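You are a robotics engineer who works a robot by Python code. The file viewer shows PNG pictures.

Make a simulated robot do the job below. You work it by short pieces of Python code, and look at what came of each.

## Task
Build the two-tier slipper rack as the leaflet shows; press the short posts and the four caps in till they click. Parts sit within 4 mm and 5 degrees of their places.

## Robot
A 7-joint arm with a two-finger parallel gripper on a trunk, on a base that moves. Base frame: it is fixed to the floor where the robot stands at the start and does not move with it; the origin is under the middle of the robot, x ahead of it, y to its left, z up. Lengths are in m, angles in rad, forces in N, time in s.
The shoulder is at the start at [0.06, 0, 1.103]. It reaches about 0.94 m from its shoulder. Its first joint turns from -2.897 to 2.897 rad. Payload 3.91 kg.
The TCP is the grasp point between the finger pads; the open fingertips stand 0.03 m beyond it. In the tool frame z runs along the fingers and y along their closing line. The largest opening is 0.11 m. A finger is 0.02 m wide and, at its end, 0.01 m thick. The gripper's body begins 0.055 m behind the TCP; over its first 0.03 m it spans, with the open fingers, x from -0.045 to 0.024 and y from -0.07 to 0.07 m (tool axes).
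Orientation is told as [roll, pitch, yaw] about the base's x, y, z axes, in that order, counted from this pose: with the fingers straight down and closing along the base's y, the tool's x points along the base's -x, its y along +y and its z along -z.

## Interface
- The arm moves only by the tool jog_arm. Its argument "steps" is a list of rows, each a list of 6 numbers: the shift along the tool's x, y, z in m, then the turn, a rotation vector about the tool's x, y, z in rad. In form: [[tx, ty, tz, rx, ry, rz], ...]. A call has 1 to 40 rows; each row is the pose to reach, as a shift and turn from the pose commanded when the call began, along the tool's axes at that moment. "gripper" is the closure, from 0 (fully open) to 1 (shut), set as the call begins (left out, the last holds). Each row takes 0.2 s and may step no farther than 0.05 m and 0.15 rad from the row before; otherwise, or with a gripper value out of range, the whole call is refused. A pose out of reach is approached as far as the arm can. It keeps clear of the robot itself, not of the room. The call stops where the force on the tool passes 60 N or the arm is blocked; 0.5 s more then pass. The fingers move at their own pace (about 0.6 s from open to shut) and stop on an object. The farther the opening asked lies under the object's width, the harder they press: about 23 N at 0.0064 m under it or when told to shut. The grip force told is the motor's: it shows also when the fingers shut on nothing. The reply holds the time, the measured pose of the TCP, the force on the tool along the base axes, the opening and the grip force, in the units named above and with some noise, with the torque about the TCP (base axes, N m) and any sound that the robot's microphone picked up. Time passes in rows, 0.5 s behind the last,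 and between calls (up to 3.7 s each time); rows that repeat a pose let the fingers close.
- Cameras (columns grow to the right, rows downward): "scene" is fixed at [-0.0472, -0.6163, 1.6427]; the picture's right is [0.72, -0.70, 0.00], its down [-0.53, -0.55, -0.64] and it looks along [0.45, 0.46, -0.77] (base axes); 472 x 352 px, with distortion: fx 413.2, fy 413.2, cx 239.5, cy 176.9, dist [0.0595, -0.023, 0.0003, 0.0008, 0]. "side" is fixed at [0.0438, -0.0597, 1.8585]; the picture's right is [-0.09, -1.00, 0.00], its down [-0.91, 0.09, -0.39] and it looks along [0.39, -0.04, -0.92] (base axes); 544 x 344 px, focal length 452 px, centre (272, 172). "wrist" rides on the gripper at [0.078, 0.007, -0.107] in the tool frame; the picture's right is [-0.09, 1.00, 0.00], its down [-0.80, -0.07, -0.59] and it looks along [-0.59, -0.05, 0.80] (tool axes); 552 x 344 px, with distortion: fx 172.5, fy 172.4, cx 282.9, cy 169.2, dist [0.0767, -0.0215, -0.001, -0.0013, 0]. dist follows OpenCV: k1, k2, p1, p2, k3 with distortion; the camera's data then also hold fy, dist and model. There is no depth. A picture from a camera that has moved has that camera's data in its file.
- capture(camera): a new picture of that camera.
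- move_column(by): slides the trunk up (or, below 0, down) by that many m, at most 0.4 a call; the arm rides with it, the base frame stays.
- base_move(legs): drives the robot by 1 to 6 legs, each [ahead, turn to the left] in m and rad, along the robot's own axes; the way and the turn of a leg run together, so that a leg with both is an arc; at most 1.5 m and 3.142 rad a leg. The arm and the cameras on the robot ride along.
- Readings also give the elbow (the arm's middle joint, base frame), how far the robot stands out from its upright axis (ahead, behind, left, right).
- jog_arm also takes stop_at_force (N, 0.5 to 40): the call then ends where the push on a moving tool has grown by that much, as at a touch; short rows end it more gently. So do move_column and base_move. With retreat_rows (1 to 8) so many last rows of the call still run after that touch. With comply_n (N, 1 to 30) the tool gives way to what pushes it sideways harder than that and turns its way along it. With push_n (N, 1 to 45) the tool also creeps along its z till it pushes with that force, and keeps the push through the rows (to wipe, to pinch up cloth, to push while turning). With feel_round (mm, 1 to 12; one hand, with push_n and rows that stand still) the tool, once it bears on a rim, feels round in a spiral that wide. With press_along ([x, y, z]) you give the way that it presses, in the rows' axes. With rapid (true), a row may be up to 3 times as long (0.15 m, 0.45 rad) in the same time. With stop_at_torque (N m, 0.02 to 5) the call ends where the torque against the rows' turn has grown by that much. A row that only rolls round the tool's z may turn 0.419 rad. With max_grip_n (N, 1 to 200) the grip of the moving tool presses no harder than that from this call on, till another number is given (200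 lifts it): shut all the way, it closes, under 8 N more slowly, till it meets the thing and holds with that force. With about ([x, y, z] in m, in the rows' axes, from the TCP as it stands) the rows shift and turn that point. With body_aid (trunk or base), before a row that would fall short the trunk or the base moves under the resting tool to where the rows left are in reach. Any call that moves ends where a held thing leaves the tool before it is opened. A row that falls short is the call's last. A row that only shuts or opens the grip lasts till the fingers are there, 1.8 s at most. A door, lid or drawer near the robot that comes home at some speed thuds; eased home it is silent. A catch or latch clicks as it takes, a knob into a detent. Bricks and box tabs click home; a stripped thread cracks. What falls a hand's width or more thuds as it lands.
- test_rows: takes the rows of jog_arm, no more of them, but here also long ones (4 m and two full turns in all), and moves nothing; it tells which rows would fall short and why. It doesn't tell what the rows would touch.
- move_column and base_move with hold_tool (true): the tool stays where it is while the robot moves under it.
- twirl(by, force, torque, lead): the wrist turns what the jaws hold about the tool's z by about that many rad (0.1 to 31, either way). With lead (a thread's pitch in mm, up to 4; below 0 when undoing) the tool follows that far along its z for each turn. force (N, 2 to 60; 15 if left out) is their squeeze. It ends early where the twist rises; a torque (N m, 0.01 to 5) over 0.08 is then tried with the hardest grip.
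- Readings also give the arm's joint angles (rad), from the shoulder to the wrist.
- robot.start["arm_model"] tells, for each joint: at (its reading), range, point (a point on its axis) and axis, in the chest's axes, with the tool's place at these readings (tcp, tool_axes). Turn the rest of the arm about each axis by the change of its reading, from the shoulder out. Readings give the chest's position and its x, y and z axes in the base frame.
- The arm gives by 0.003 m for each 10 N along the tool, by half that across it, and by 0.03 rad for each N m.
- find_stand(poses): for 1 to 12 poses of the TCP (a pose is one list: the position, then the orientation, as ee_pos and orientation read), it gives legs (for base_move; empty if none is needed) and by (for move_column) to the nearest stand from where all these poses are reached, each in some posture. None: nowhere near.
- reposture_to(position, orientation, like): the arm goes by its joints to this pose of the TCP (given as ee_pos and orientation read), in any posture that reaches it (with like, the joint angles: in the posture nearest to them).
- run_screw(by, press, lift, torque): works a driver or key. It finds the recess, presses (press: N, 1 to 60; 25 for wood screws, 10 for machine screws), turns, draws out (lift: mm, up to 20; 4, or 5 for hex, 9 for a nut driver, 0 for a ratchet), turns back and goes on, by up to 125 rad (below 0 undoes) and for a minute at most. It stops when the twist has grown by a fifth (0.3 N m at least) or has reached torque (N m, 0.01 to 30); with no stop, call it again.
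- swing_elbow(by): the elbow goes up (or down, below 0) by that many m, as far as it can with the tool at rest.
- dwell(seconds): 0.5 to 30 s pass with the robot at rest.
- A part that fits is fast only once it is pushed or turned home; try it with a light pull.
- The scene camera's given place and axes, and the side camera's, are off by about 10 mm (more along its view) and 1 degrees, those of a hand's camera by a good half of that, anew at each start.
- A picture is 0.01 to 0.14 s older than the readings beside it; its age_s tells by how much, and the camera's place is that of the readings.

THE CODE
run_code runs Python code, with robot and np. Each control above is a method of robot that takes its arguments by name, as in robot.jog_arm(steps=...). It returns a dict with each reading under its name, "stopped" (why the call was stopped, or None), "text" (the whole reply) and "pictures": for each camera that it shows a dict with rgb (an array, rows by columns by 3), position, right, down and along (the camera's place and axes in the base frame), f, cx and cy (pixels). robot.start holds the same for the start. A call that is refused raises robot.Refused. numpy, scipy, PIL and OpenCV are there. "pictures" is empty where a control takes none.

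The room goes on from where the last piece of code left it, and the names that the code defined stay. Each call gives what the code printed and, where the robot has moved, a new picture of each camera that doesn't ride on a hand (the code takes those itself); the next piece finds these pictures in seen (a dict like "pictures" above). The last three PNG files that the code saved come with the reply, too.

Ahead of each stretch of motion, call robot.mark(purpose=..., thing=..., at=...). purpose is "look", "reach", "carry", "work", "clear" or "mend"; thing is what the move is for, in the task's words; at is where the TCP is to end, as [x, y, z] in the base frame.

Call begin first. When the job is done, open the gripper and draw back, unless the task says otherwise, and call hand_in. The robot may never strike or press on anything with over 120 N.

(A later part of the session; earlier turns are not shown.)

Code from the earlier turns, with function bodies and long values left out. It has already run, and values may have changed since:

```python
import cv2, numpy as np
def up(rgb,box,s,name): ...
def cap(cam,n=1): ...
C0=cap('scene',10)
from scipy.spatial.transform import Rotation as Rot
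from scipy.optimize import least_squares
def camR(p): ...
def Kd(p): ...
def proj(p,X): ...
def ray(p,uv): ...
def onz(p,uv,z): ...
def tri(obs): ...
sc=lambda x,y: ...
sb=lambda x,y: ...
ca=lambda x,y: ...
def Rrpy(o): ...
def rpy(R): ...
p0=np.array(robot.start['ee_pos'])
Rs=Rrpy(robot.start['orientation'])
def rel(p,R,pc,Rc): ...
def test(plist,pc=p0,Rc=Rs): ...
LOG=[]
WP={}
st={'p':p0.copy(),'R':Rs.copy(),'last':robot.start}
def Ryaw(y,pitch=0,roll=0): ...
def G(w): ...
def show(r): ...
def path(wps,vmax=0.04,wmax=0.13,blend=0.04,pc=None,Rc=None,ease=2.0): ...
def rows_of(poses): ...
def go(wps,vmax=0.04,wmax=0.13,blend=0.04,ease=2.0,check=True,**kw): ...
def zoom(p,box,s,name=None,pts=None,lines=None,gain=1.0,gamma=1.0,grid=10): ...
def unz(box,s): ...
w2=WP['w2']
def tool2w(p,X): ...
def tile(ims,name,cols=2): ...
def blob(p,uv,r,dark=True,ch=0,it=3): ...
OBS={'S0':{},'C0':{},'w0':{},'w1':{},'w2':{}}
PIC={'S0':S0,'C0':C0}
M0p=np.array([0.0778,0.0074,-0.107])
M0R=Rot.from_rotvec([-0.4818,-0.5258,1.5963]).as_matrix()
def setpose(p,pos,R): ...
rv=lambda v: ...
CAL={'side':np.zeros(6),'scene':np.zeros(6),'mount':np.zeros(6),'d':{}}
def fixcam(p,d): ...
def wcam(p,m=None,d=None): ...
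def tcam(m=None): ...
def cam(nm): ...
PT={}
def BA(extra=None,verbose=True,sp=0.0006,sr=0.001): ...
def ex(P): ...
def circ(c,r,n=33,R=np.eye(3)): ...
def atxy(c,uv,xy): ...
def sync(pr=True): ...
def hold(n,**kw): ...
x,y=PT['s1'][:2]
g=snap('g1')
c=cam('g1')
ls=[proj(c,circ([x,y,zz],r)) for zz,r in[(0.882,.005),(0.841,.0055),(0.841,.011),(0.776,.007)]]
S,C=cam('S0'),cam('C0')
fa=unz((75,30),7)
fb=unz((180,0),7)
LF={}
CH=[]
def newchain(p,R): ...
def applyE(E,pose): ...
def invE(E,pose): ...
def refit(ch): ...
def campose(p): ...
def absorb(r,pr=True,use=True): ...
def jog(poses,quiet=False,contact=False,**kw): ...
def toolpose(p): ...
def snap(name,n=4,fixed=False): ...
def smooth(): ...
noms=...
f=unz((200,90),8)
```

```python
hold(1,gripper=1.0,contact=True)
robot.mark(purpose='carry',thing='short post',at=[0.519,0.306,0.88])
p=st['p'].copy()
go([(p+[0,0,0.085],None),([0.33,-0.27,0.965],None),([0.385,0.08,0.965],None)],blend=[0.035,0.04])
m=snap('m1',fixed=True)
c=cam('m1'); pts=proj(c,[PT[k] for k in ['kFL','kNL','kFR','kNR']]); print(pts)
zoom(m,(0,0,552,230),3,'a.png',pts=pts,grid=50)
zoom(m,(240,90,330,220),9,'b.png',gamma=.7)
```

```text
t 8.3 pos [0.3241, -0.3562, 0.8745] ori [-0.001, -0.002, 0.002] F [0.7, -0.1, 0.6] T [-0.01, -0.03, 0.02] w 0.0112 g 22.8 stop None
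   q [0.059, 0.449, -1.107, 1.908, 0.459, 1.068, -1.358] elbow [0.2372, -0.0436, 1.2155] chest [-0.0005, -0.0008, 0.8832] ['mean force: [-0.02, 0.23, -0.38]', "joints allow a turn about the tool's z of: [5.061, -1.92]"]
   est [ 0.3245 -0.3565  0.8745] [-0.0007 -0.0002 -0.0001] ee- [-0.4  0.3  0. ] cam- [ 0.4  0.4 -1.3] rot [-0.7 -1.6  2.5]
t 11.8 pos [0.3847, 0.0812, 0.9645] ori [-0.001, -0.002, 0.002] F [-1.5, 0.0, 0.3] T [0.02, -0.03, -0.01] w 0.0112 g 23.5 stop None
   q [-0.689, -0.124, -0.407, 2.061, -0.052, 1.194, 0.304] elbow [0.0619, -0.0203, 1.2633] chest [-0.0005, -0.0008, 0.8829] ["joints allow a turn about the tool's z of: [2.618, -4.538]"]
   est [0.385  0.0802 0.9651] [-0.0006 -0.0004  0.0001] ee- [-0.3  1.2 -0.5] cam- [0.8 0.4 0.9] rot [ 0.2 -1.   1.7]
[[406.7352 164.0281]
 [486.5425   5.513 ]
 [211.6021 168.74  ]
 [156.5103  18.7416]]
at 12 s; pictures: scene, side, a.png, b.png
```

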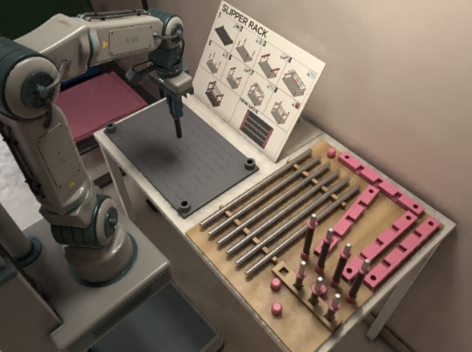

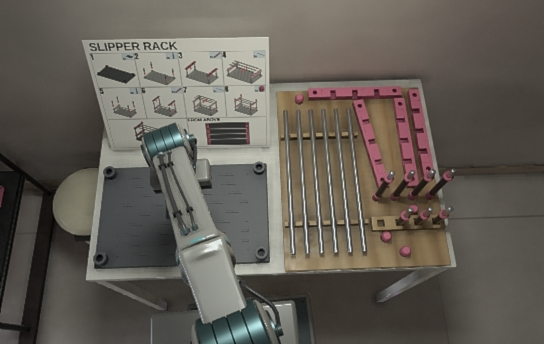

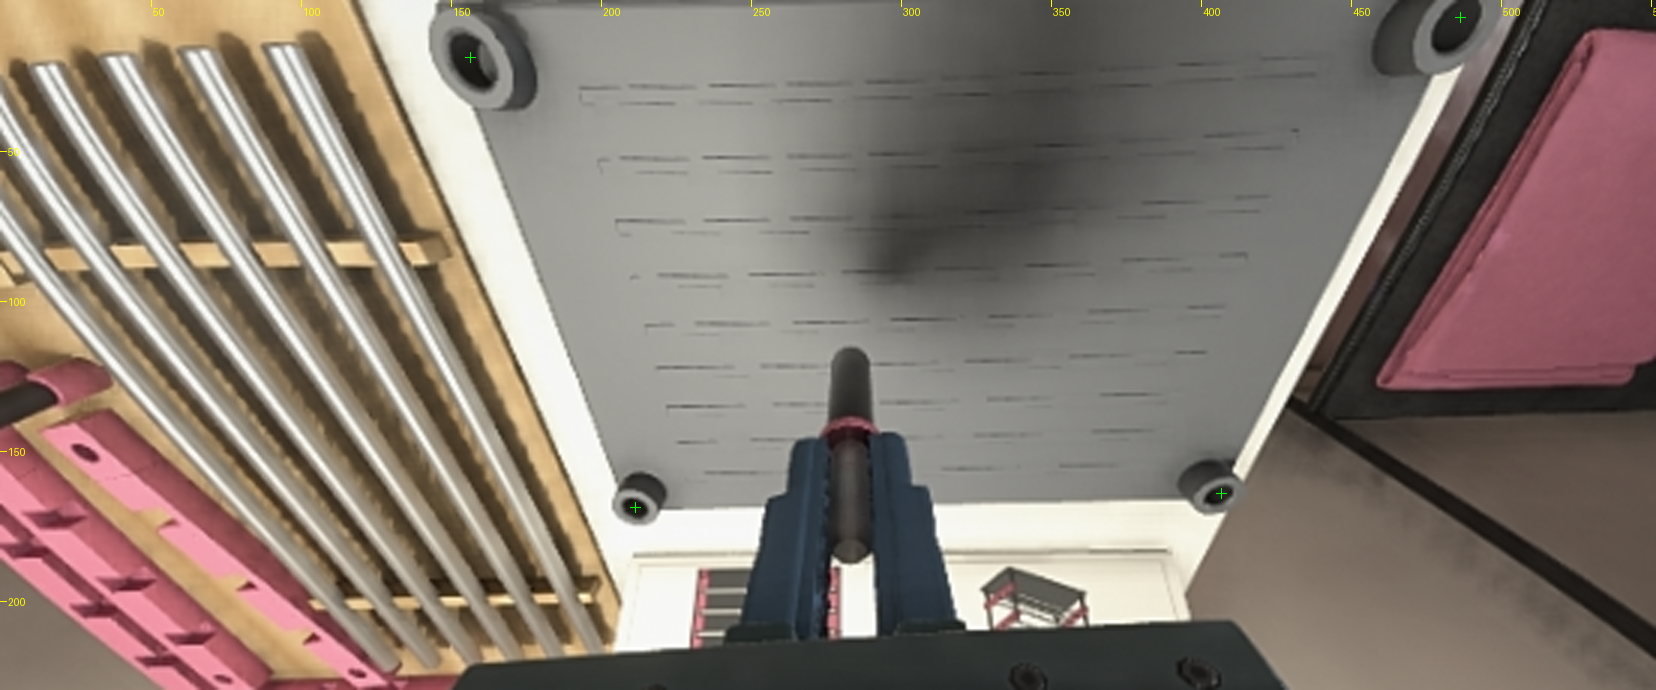

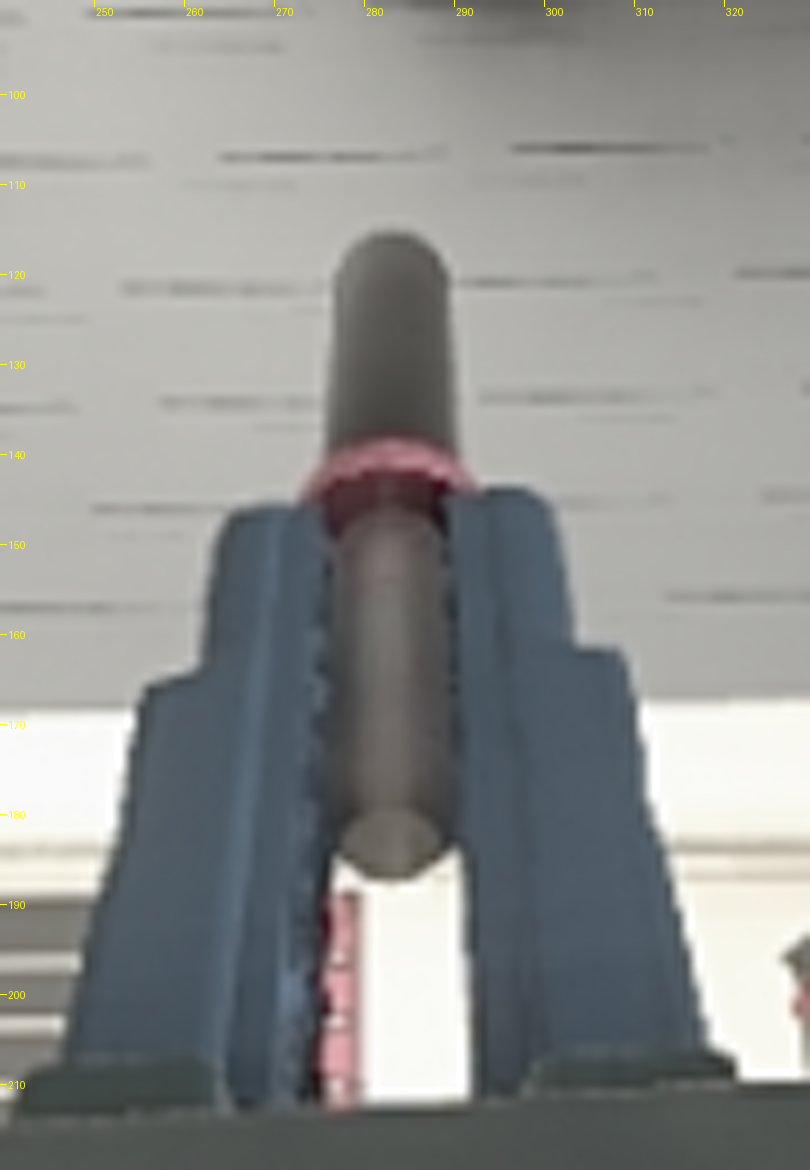

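```python
def edges_fit(p,c,model,x0,search=2.0,ch=None,it=3,sign=None,prior=None,ret=False,minc=4):
    """model(x) -> list of (N x 3) curves; fits x so that the projected curves lie on the image's edges"""
    a=p['f32'].mean(2) if ch is None else p['f32']@np.array(ch,np.float32)
    a=a.astype(np.float32); x=np.array(x0,float)
    for _ in range(it):
        tg=[]
        for ci,cv in enumerate(model(x)):
            uv=proj(c,cv); t=np.gradient(uv,axis=0); t/=np.linalg.norm(t,axis=1,keepdims=True); n=np.c_[t[:,1],-t[:,0]]
            s=np.arange(-search-.5,search+.51,.1); X=uv[:,0,None]+n[:,0,None]*s; Y=uv[:,1,None]+n[:,1,None]*s
            b=cv2.remap(a,X.astype(np.float32),Y.astype(np.float32),cv2.INTER_CUBIC); g=b[:,10:]-b[:,:-10]; sm=s[5:-5]
            g=np.abs(g) if sign is None or sign[ci]==0 else g*sign[ci]
            k=g.argmax(1); gm=g.max(1); ok=(k>0)&(k<g.shape[1]-1)&(gm>minc)
            wt=np.clip(g-0.6*gm[:,None],0,None)*(np.abs(sm[None]-sm[k][:,None])<1.0); off=(wt*sm).sum(1)/(wt.sum(1)+1e-9)
            tg.append((uv+n*off[:,None],n,ok))
        def res(x):
            r=[(((proj(c,cv)-q)*n).sum(1))[ok]/0.2 for cv,(q,n,ok) in zip(model(x),tg)]
            if prior is not None: r.append((x-np.array(x0))/np.array(prior))
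            return np.concatenate(r)
        s_=least_squares(res,x,loss='soft_l1',x_scale=0.001); x=s_.x
    rms=np.sqrt(np.mean(s_.fun**2))*0.2
    return (x,rms,tg) if ret else (x,rms)
def sockfit(nm,k,search=2.0):
    p=WP.get(nm) or PIC[nm]; c=cam(nm); z=PT[k][2]
    x,rms=edges_fit(p,c,lambda x:[circ([x[0],x[1],z],x[2],41)],[PT[k][0],PT[k][1],0.008],search=search,sign=[1],prior=[.01,.01,.002])
    return x,rms,proj(c,[x[0],x[1],z])[0]
OBS['m1']={}
ims=[]
for k in ['kFL','kFR','kNR']:
    x,rms,uv=sockfit('m1',k,2.5); print(k,x,rms,uv); OBS['m1'][k]=(*uv,0.25 if k!='kNR' else 0.5)
    ims.append(zoom(m,(uv[0]-18,uv[1]-18,uv[0]+18,uv[1]+18),12,lines=[proj(cam('m1'),circ([x[0],x[1],PT[k][2]],x[2]))]))
smooth(); BA(ex,verbose=False,sp=.0004,sr=.0015)
for k in ['s1','kFL','kNL','kFR','kNR']: print(k,PT[k])
t,R=toolpose(m); cs=fixcam(m['scene'],CAL['scene'])
ls=[proj(cs,circ([0,0,z],r)@R.T+t) for z,r in[(0.110,.0075),(0.033,.011)]]
uv=ls[0].mean(0); ims.append(zoom(m['scene'],(uv[0]-18,uv[1]-32,uv[0]+18,uv[1]+8),12,lines=ls,gamma=.6))
tc=tcam(); ls=[proj(tc,circ([0,0,z],r)) for z,r in[(0.110,.0075),(0.033,.011),(-.008,.004)]]
ims.append(zoom(m,(265,110,301,150),12,lines=ls,gamma=.7)); ims.append(zoom(m,(265,150,301,190),12,lines=ls,gamma=.7))
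tile(ims,'a.png',3)
```

```text
kFL [0.5152 0.3064 0.0088] 1.0716623771823908 [407.5502 162.2501]
kFR [ 0.4954 -0.0719  0.0123] 0.5403397205133628 [211.5432 168.001 ]
kNR [ 0.2779 -0.0592  0.0056] 0.5082547324170059 [156.5814  19.0314]
cost 42.26345389283979 n 312 - 150
side [ 0.001   0.0026 -0.0089 -0.0061  0.0164  0.0028] 
scene [ 0.0015  0.0063 -0.0087  0.0049  0.0031  0.0097] 
mount [ 0.0055 -0.0001  0.0033  0.0025 -0.0099 -0.    ] sd [0.0004 0.0003 0.0005 0.0017 0.0017 0.0016]
s1 [ 0.3246 -0.3565  0.8828]
kFL [0.5164 0.3065 0.7906]
kNL [0.2976 0.3187 0.7906]
kFR [ 0.4962 -0.0722  0.7907]
kNR [ 0.2771 -0.0592  0.7905]
at 12 s; pictures: a.png
```

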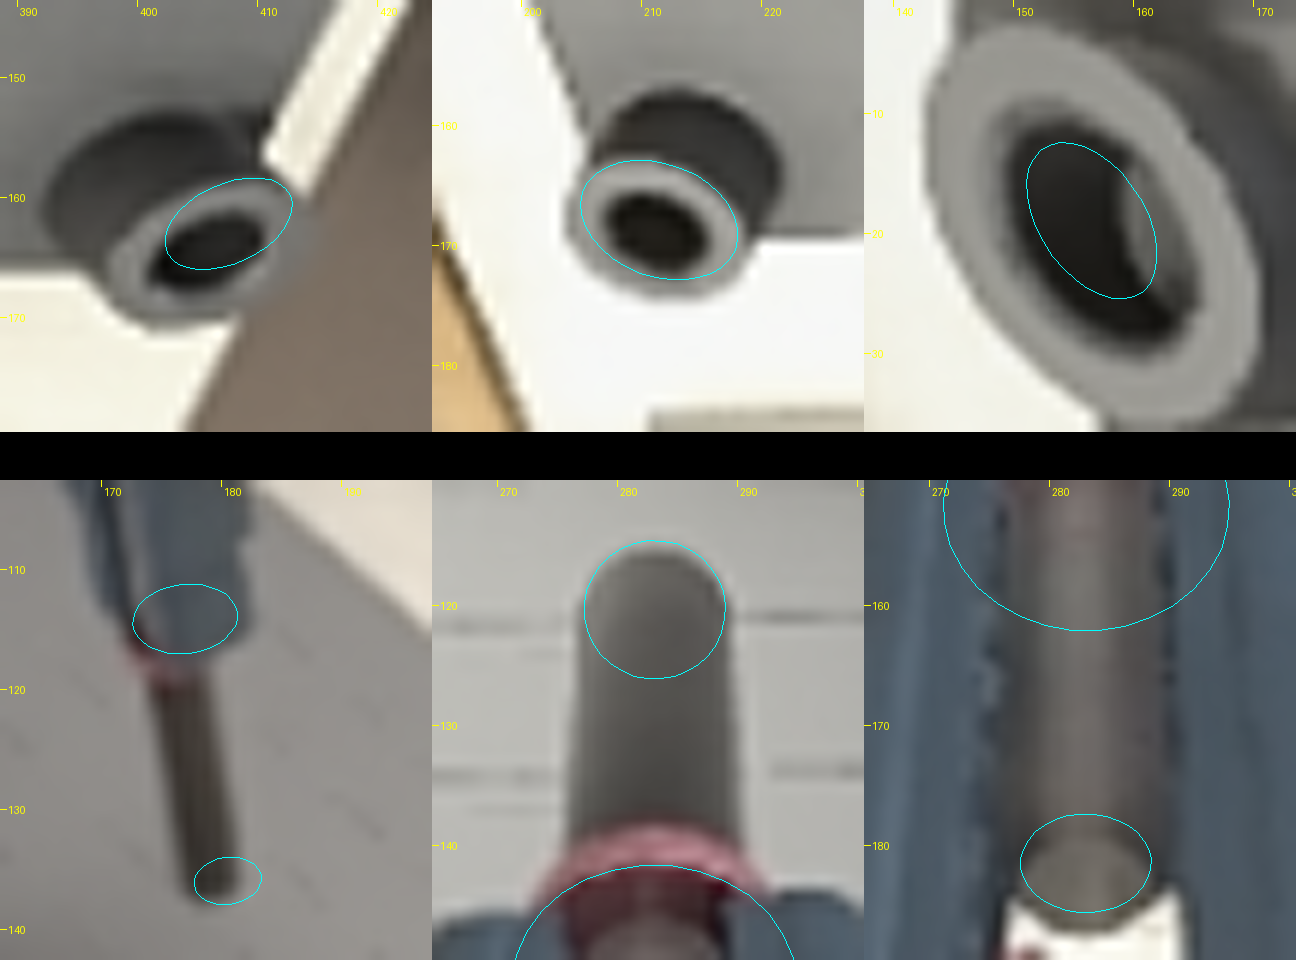

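```python
def sockfit(nm,k,search=2.0,P=None):
    p=WP.get(nm) or PIC[nm]; c=cam(nm); P=PT[k] if P is None else P; z=P[2]
    x,rms=edges_fit(p,c,lambda x:[circ([x[0],x[1],z],x[2],41)],[P[0],P[1],0.0085],search=search,sign=[-1],prior=[.01,.01,.002])
    return x,rms,proj(c,[x[0],x[1],z])[0]
ims=[]
for nm,k in [('m1','kFL'),('m1','kFR'),('m1','kNR'),('w1','kNR'),('w1','kFR'),('w2','kFR')]+[(n,k) for n in('S0','C0') for k in ['kFL','kNL','kFR','kNR']]:
    x,rms,uv=sockfit(nm,k,1.8); print(nm,k,x,round(rms,2),uv,OBS[nm][k][:2]); OBS[nm][k]=(*uv,0.2 if (nm,k)!=('m1','kNR') else 0.4)
    ims.append(zoom(WP.get(nm) or PIC[nm],(uv[0]-13,uv[1]-13,uv[0]+13,uv[1]+13),11,lines=[proj(cam(nm),circ([x[0],x[1],PT[k][2]],x[2]))],gamma=.7))
tile(ims,'a.png',5)
smooth(); BA(ex,verbose=False,sp=.0004,sr=.0015)
for k in ['s1','kFL','kNL','kFR','kNR']: print(k,PT[k])
print(CAL['d'])
t,R=toolpose(m); cs=fixcam(m['scene'],CAL['scene'])
ls=[proj(cs,circ([0,0,z],r)@R.T+t) for z,r in[(0.110,.0075),(0.033,.011)]]
for sy in(-1,1): ls.append(proj(cs,np.array([[.01,sy*.0056,-.02],[.01,sy*.0056,.03],[.01,sy*.0156,.03],[-.01,sy*.0156,.03],[-.01,sy*.0156,0.01]])@R.T+t))
uv=ls[0].mean(0); zoom(m['scene'],(uv[0]-28,uv[1]-62,uv[0]+28,uv[1]+8),16,'b.png',lines=ls,gamma=.6)
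```

```text
m1 kFL [0.5184 0.3076 0.0104] 0.82 [407.6841 163.3303] (np.float64(407.5501723689403), np.float64(162.25006531423847))
m1 kFR [ 0.4979 -0.0737  0.0083] 0.12 [211.2373 168.8904] (np.float64(211.54316939851643), np.float64(168.00102773264658))
m1 kNR [ 0.2789 -0.0592  0.0084] 0.28 [157.4557  20.2918] (np.float64(156.5813781953987), np.float64(19.03135530725865))
w1 kNR [ 0.277  -0.0595  0.0085] 0.21 [413.178   51.6057] (413.32595201627765, 51.666565293215214)
w1 kFR [ 0.497  -0.0718  0.0085] 0.55 [380.4339 140.7287] (380.434371373429, 140.4720080613288)
w2 kFR [ 0.4963 -0.0724  0.0077] 0.13 [430.3178 191.3587] (430.46031768720377, 191.34619496542393)
S0 kFL [0.5154 0.3059 0.0077] 0.15 [108.629  171.2227] (108.45308824029856, 170.7603440474893)
S0 kNL [0.2967 0.3184 0.0082] 0.13 [ 99.0539 257.6393] (98.97488660767283, 257.2725567925545)
S0 kFR [ 0.4945 -0.0723  0.0084] 0.08 [258.5598 166.5778] (258.47226834614594, 165.69870138916323)
S0 kNR [ 0.2757 -0.0598  0.0089] 0.13 [260.7585 252.0745] (260.5, 251.83333333333331)
C0 kFL [0.5167 0.3068 0.0072] 0.16 [171.1237  94.2955] (171.25590313680297, 94.34872325257156)
C0 kNL [0.2974 0.3188 0.0072] 0.16 [109.5101 124.9731] (109.62473167878609, 124.9467996969228)
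C0 kFR [ 0.4998 -0.0718  0.0102] 0.51 [250.3951 160.4758] (249.41251637693733, 161.2011588902191)
C0 kNR [ 0.2764 -0.0593  0.008 ] 0.08 [183.8914 203.1563] (183.89934120157844, 203.1549062152336)
cost 52.767528413871126 n 312 - 150
side [ 0.0029  0.     -0.0068 -0.0022  0.0173 -0.0007] 
scene [ 0.0013  0.0064 -0.0082  0.0058  0.0041  0.0071] 
mount [ 0.0053  0.      0.0032  0.0017 -0.0089  0.0021] sd [0.0004 0.0003 0.0005 0.0017 0.0018 0.0015]
s1 [ 0.3247 -0.3566  0.8825]
kFL [0.5184 0.3071 0.7907]
kNL [0.2995 0.3201 0.7907]
kFR [ 0.497  -0.0729  0.791 ]
kNR [ 0.2777 -0.059   0.7905]
{'w0': array([ 0.0001,  0.0001, -0.    ,  0.0006, -0.    ,  0.0003]), 'w1': array([ 0.0002,  0.0001,  0.    ,  0.0005, -0.    ,  0.0008]), 'w2': array([ 0.    , -0.    ,  0.0002, -0.0008, -0.0005,  0.0001]), 'g1': array([-0.0002, -0.0002, -0.0003, -0.0006, -0.0001,  0.0001]), 'm1': array([-0.0001,  0.    ,  0.0001,  0.    ,  0.0005, -0.0015])}
at 12 s; pictures: a.png, b.png
```

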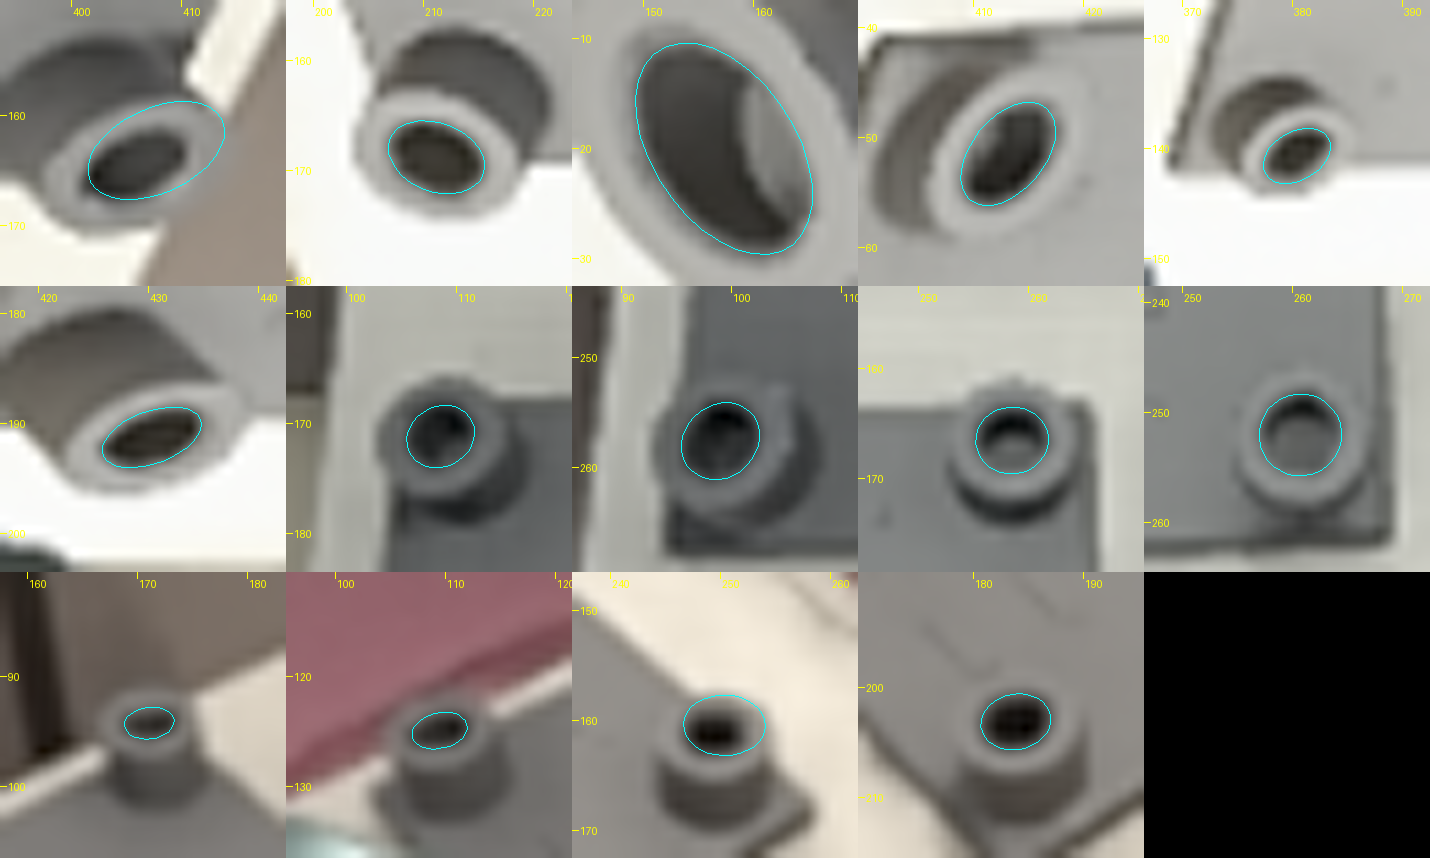

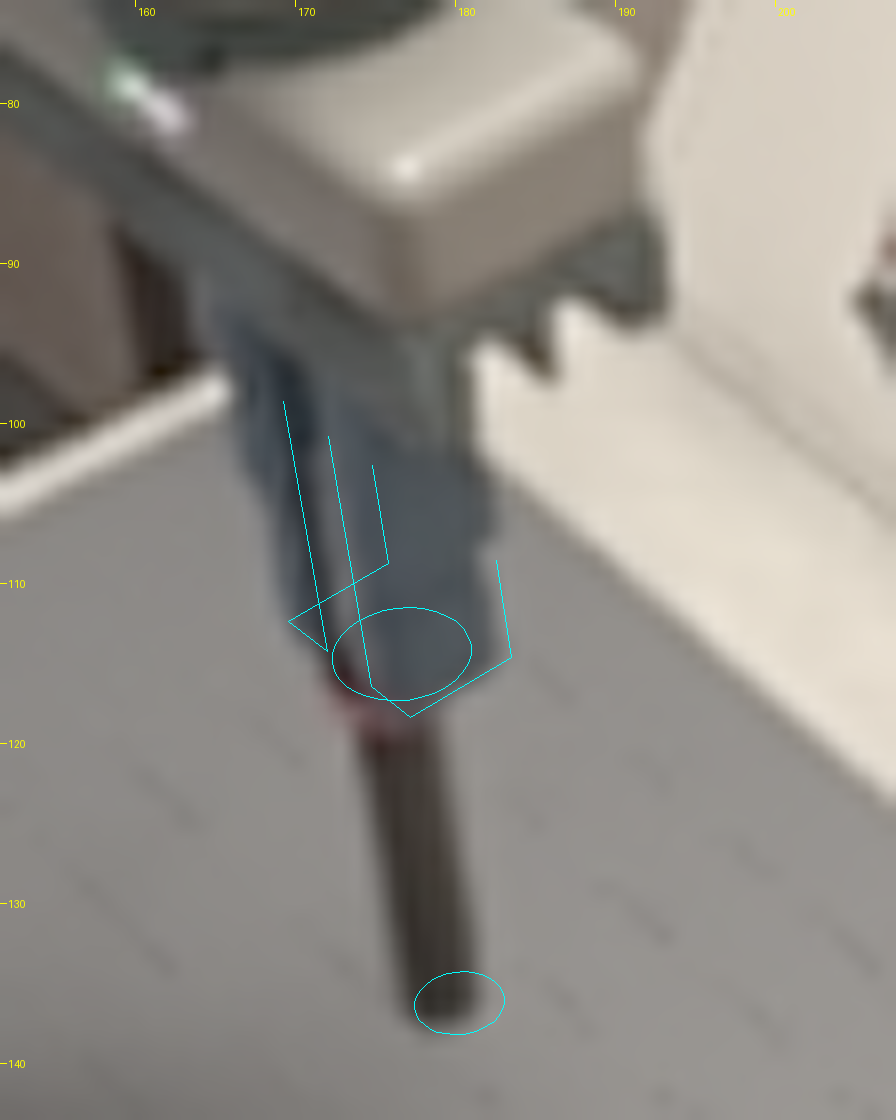

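```python
def sockfit(nm,k,search=1.2,uv0=None,r0=0.008):
    p=WP.get(nm) or PIC[nm]; c=cam(nm); P=PT[k]; z=P[2]
    if uv0 is not None: P=onz(c,[uv0],z)[0]
    x,rms=edges_fit(p,c,lambda x:[circ([x[0],x[1],z],x[2],41)],[P[0],P[1],r0],search=search,sign=[-1],prior=[.01,.01,.001])
    return x,rms,proj(c,[x[0],x[1],z])[0]
for nm,k,uv0 in [('m1','kFL',(405.7,164.3)),('C0','kFR',(249.4,161.2)),('w1','kFR',(380.4,140.5))]:
    x,rms,uv=sockfit(nm,k,1.0,uv0); print(nm,k,x,rms,uv); OBS[nm][k]=(*uv,.2)
# the post's foot as one more feature, tied to the tool
OBS['C0']['foot1']=(178.9,135.9,.3); OBS['m1']['foot1']=(283.2,120.8,.3)
def ex2(P):
    t,R=toolpose(WP['m1']); q=R.T@(P['foot1']-t)
    return ex(P)+[q[0]/.001,q[1]/.0005,(q[2]-0.109)/.002]
BA(ex2,verbose=False,sp=.0004,sr=.0015)
for k in ['s1','kFL','kNL','kFR','kNR']: print(k,PT[k])
t,R=toolpose(WP['m1']); print(R.T@(PT['foot1']-t)); print(CAL['d'])
for a,b in [('A1','A2'),('kFR','kNR'),('kFL','kNL'),('kFR','kFL'),('kNR','kNL'),('kNR','kFL'),('kFR','kNL')]:
    d=PT[a]-PT[b]; print(a,b,np.linalg.norm(d).round(4),np.degrees(np.arctan2(d[1],d[0])).round(2))
x,y=PT['kFL'][:2]
go([([x,y,0.942],Ryaw(0))])
h=snap('h1',fixed=True)
c=cam('h1'); t,R=toolpose(h)
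ls=[proj(c,circ(PT['kFL'],r)) for r in(.008,.015)]+[proj(tcam(),circ([0,0,.109],.0075))]
zoom(h,(250,80,316,150),16,'a.png',lines=ls,gamma=.7)
zoom(h,(0,0,552,280),3,'b.png',grid=50,pts=proj(c,[PT[k] for k in ['kFL','kNL','kFR','kNR']]))
```

```text
m1 kFL [0.5207 0.3047 0.0079] 0.1346909784768014 [405.7878 164.5686]
C0 kFR [ 0.4965 -0.0722  0.0076] 0.05993026370133525 [249.432  161.1783]
w1 kFR [ 0.4966 -0.0725  0.008 ] 0.09887768928144992 [380.4306 140.4724]
cost 38.07094936362028 n 319 - 153
side [ 0.0034  0.0019 -0.0088 -0.0036  0.0162 -0.0041] 
scene [ 0.0002  0.0087 -0.0092  0.0049  0.003   0.0033] 
mount [ 0.0053  0.0002  0.0034  0.0023 -0.0095  0.0032] sd [0.0004 0.0003 0.0005 0.0017 0.0017 0.0014]
s1 [ 0.3248 -0.3567  0.8826]
kFL [0.5209 0.3048 0.7906]
kNL [0.3021 0.3188 0.7906]
kFR [ 0.4974 -0.0735  0.7908]
kNR [ 0.2785 -0.0594  0.7905]
[0.0005 0.0002 0.1081]
{'w0': array([ 0.0001,  0.0002, -0.0001,  0.0009,  0.0002,  0.0004]), 'w1': array([ 0.0002,  0.0001, -0.    ,  0.0005,  0.    , -0.0008]), 'w2': array([ 0.0001, -0.0001,  0.0002, -0.0011, -0.0004, -0.0003]), 'g1': array([-0.0001, -0.0003, -0.0003, -0.0007, -0.0002,  0.0001]), 'm1': array([-0.0001, -0.    ,  0.0001,  0.0001,  0.0001,  0.0004])}
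A1 A2 0.2199 86.15
kFR kNR 0.2193 -3.69
kFL kNL 0.2192 -3.66
kFR kFL 0.3791 -93.56
kNR kNL 0.3789 -93.56
kNR kFL 0.4375 -123.64
kFR kNL 0.4382 -63.54
t 14.1 pos [0.5198, 0.3048, 0.9425] ori [-0.003, 0.0, 0.002] F [-0.1, 0.4, -0.1] T [-0.01, 0.01, -0.02] w 0.0112 g 22.9 stop None
   q [-0.81, 0.483, -0.335, 1.375, 0.157, 1.309, 0.468] elbow [0.2139, 0.1424, 1.2031] chest [-0.0004, -0.0006, 0.8832] ["joints allow a turn about the tool's z of: [3.142, -4.189]"]
   est [0.5209 0.3048 0.9424] [ 0.0003 -0.0003 -0.    ] ee- [-1.1 -0.   0.5] cam- [ 1.5 -0.8  2.2] rot [-1.8 -0.3  1.3]
at 14 s; pictures: scene, side, a.png, b.png
```

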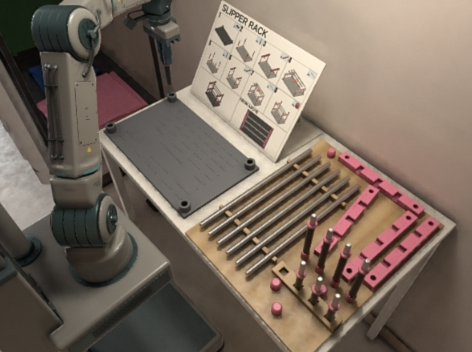

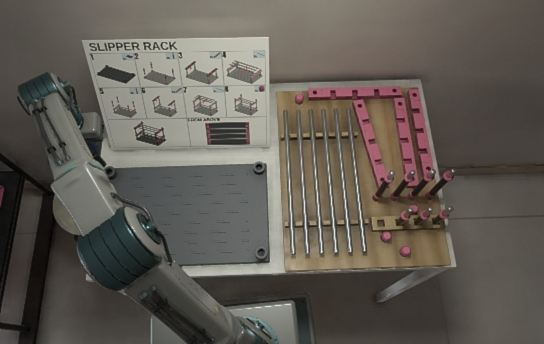

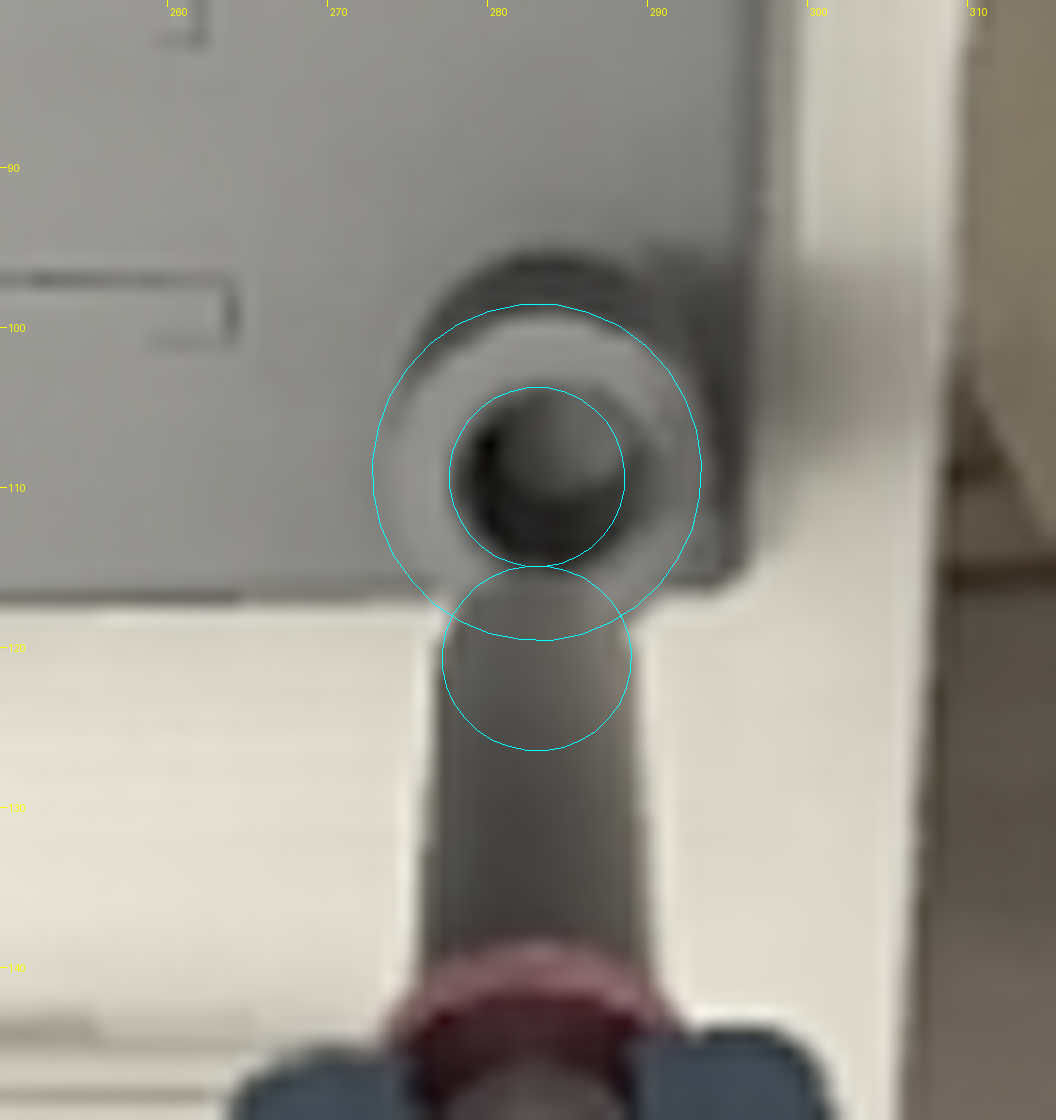

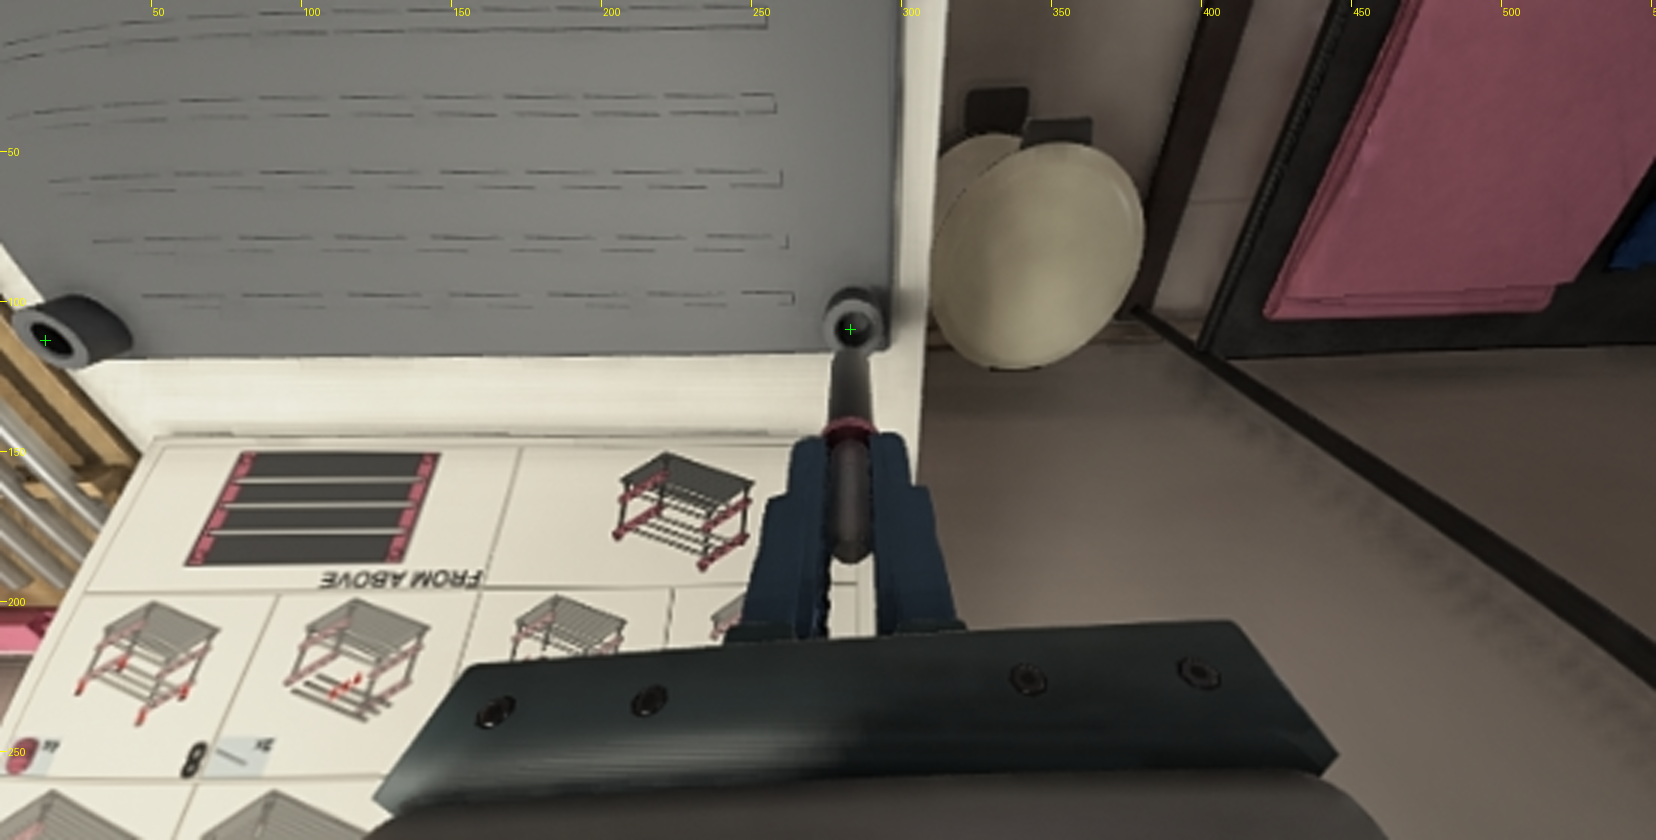

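```python
x,rms,uv=sockfit('h1','kFL',1.2,(284,109.3),0.0082); print(x,rms,uv)
OBS['h1']={'kFL':(*uv,.2)}
tgt=np.array([x[0]+0.0003,x[1]-0.0001])
go([([*tgt,0.904],Ryaw(0))],vmax=0.015)
robot.mark(purpose='work',thing='short post',at=[*tgt,0.877])
ps=[(np.array([*tgt,z]),Ryaw(0)) for z in np.arange(0.901,0.868,-0.003)]
r=jog(ps,stop_at_force=6)
a=snap('i1'); zoom(a,(250,90,316,160),12,'a.png',gamma=.7)
```

```text
[0.5209 0.3064 0.0088] 0.23475559594624482 [284.1564 109.4117]
t 15.5 pos [0.5213, 0.3049, 0.905] ori [-0.001, 0.0, 0.002] F [0.4, -0.2, -0.2] T [0.05, -0.05, -0.02] w 0.0112 g 22.7 stop None
   q [-0.808, 0.508, -0.323, 1.447, 0.166, 1.213, 0.463] elbow [0.2186, 0.1463, 1.2001] chest [-0.0004, -0.0006, 0.8832] ["joints allow a turn about the tool's z of: [3.142, -4.363]"]
   est [0.5213 0.3062 0.9041] [ 0.0001 -0.0002 -0.    ] ee- [ 0.1 -1.4  1. ] cam- [0.3 0.  0.3] rot [-0.6 -0.7  1.1]
t 18.2 pos [0.5205, 0.3071, 0.8789] ori [-0.003, -0.002, 0.002] F [0.2, 0.2, -1.6] T [0.04, -0.06, 0.0] w 0.0112 g 22.8 stop stopped in row 11: the force on the tool changed by as much as was asked; the commanded pose now lies on the row's line, as far along as the tool got
   q [-0.805, 0.529, -0.314, 1.489, 0.171, 1.148, 0.457] elbow [0.2235, 0.1522, 1.1939] chest [-0.0003, -0.0006, 0.8832] ["joints allow a turn about the tool's z of: [3.142, -4.363]", 'heard: snap', "stopped in row 11: the force on the tool changed by as much as was asked; the commanded pose now lies on the row's line, as far along as the tool got"]
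   est [0.521  0.3067 0.8786] [-0.002  -0.0016  0.001 ] ee- [0. 0. 0.] cam- [ 1.  -0.7 -0.6] rot [ 1.   0.4 -1. ]
at 18 s; pictures: scene, side, a.png
```

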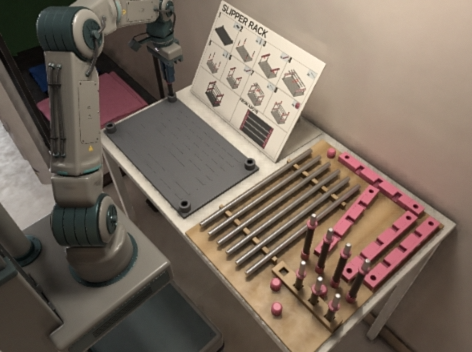

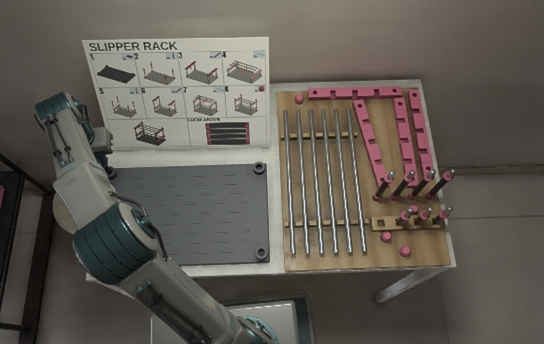

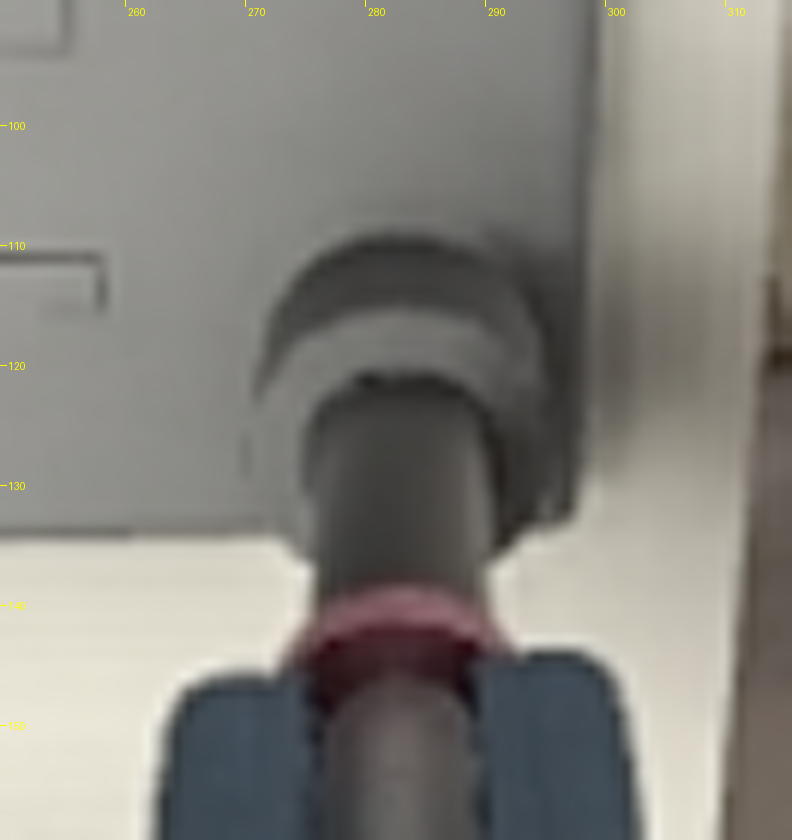

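```python
p=st['p'].copy()
r=jog([(p+[0,0,0.0015],st['R'])]*3,contact=True)
a=snap('i1b'); zoom(a,(250,90,316,160),12,'a.png',gamma=.7)
```

```text
t 18.9 pos [0.5202, 0.307, 0.8789] ori [0.001, -0.001, 0.003] F [1.5, 0.5, -5.3] T [0.03, -0.12, -0.03] w 0.0112 g 23.2 stop None
   q [-0.805, 0.527, -0.314, 1.492, 0.171, 1.147, 0.457] elbow [0.2235, 0.1522, 1.1939] chest [-0.0001, -0.0004, 0.8832] ['mean force: [0.94, 1.01, -4.39]', "joints allow a turn about the tool's z of: [3.142, -4.363]"]
   est [0.521  0.3067 0.8801] [-0.002  -0.0016  0.001 ] ee- [-0.8  0.3 -1.2] cam- [ 0.3 -0.5 -1.8] rot [2.6 0.3 0.8]
at 19 s; pictures: scene, side, a.png
```

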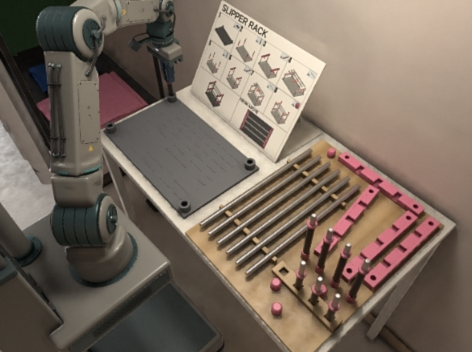

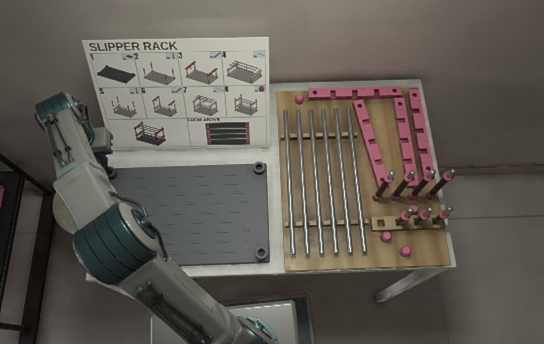

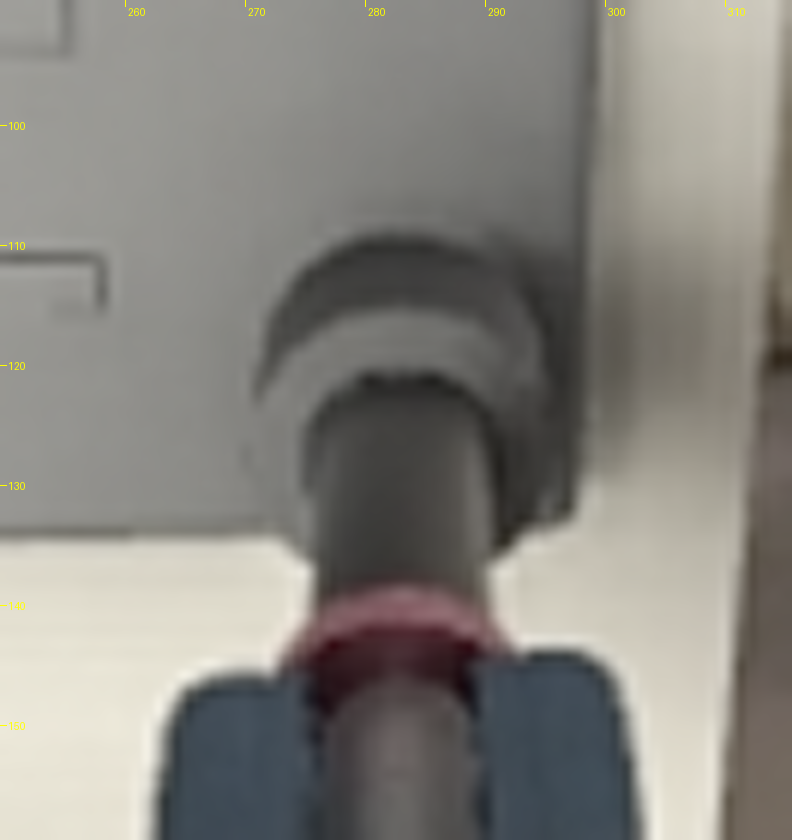

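```python
CH.pop(); CH[0]['nom']=invE(CH[0]['E'],(np.array([*tgt,0.8801]),Ryaw(0))); st['p'],st['R']=applyE(CH[0]['E'],CH[0]['nom'])
for k in('i1','i1b'): WP.pop(k)
def jog(poses,quiet=False,contact=False,**kw):
    start=(st['p'].copy(),st['R'].copy())
    r=robot.jog_arm(steps=rows_of(poses),**kw)
    st['last']=r; LOG.append((poses[-1],{k:v for k,v in r.items() if k!='pictures'}))
    if not quiet: show(r)
    free=not any(k in kw for k in('push_n','comply_n'))
    if r['stopped'] is None and free:
        CH[-1]['nom']=invE(CH[-1]['E'],(np.array(poses[-1][0],float),poses[-1][1])); absorb(r,not quiet,use=not contact)
    elif free and "lies on the row's line" in r['stopped'] and 'retreat_rows' not in kw:
        k=int(r['stopped'].split('row ')[1].split(':')[0])-1; a=poses[k-1] if k>0 else start; b=poses[k]
        d=np.array(b[0])-np.array(a[0]); d/=np.linalg.norm(d)+1e-12
        mp=(np.array(r['ee_pos'])+campose(robot.capture(camera='wrist')['pictures']['wrist'])[0])/2
        CH[-1]['nom']=invE(CH[-1]['E'],(np.array(a[0])+d*((mp-a[0])@d),b[1])); absorb(r,not quiet,use=False)
    else:
        newchain(r['ee_pos'],Rrpy(r['orientation'])); absorb(r,not quiet)
    return r
def show(r):
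    print('t',r.get('time_s'),'pos',r['ee_pos'],'ori',r['orientation'],'F',r['wrist_force'],'T',r['wrist_torque'],'w',r['width'],'g',r['grip_force'])
    extra=[l for l in r['text'].split('\n') if l.split(':')[0] not in ('time_s','ee_pos','orientation','wrist_force','wrist_torque','width','grip_force','joint angles','elbow','trunk travel left (down, up)','robot x, y, heading','stands out','chest position','chest axes',"joints allow a turn about the tool's z of")]
    print('   q',r['joint angles'],'elbow',r['elbow'],'chest z',r['chest position'][2],extra)
def release(w,up,purpose_thing,wait=2,vmax=0.03,after=None):
    """open in place, then draw straight up"""
    p=st['p'].copy(); robot.mark(purpose='clear',thing=purpose_thing,at=list(p+[0,0,up]))
    ps=[(p,st['R'])]*wait+path([(p+[0,0,up],None)],vmax=vmax,ease=1)
    return jog(ps,gripper=G(w))
release(0.036,0.06,'short post')
a=snap('a1',fixed=True)
x,y=PT['s2'][:2]
robot.mark(purpose='reach',thing='short post',at=[x,y,0.8745])
go([([0.335,-0.30,0.955],Ryaw(0)),([x,y,0.945],None),([x,y,0.8745],None)],blend=[0.06,0.025],vmax=0.042,ease=3)
g=snap('g2')
def postview(nm,P,ztop=0.8826,zc=0.841,name='a.png'):
    c=cam(nm); ls=[proj(c,circ([P[0],P[1],zz],r)) for zz,r in[(ztop,.0045),(zc,.0056),(zc,.011)]]
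    return zoom(WP[nm],(230,100,335,210),9,name,lines=ls,gamma=.7)
postview('g2',PT['s2'])
zoom(a,(250,90,316,160),12,'b.png',gamma=.7)
```

```text
t 21.6 pos [0.5193, 0.3051, 0.9401] ori [-0.001, -0.001, 0.001] F [-0.2, 0.2, 0.1] T [-0.04, 0.02, -0.03] w 0.0361 g 0.0
   q [-0.801, 0.483, -0.316, 1.379, 0.15, 1.302, 0.476] elbow [0.2145, 0.1404, 1.2029] chest z 0.8832 []
   est [0.521  0.3062 0.9401] [-0.     -0.0001  0.0002] ee- [-1.9 -1.2 -0. ] cam- [-0.7 -1.   0.6] rot [-0.5 -0.4  1.1]
t 26.6 pos [0.3211, -0.4008, 0.8737] ori [0.001, 0.0, 0.003] F [0.4, -0.9, -0.9] T [-0.01, -0.01, 0.03] w 0.0361 g 0.0
   q [0.309, 0.468, -0.895, 1.787, 0.41, 1.084, -1.353] elbow [0.2333, -0.0877, 1.21] chest z 0.8831 []
   est [ 0.3219 -0.4012  0.8741] [ 0.0004 -0.0002  0.0003] ee- [-0.7  0.4 -0.8] cam- [-0.6 -0.7 -2.5] rot [ 0.4 -0.2  2.9]
at 27 s; pictures: scene, side, a.png, b.png
```

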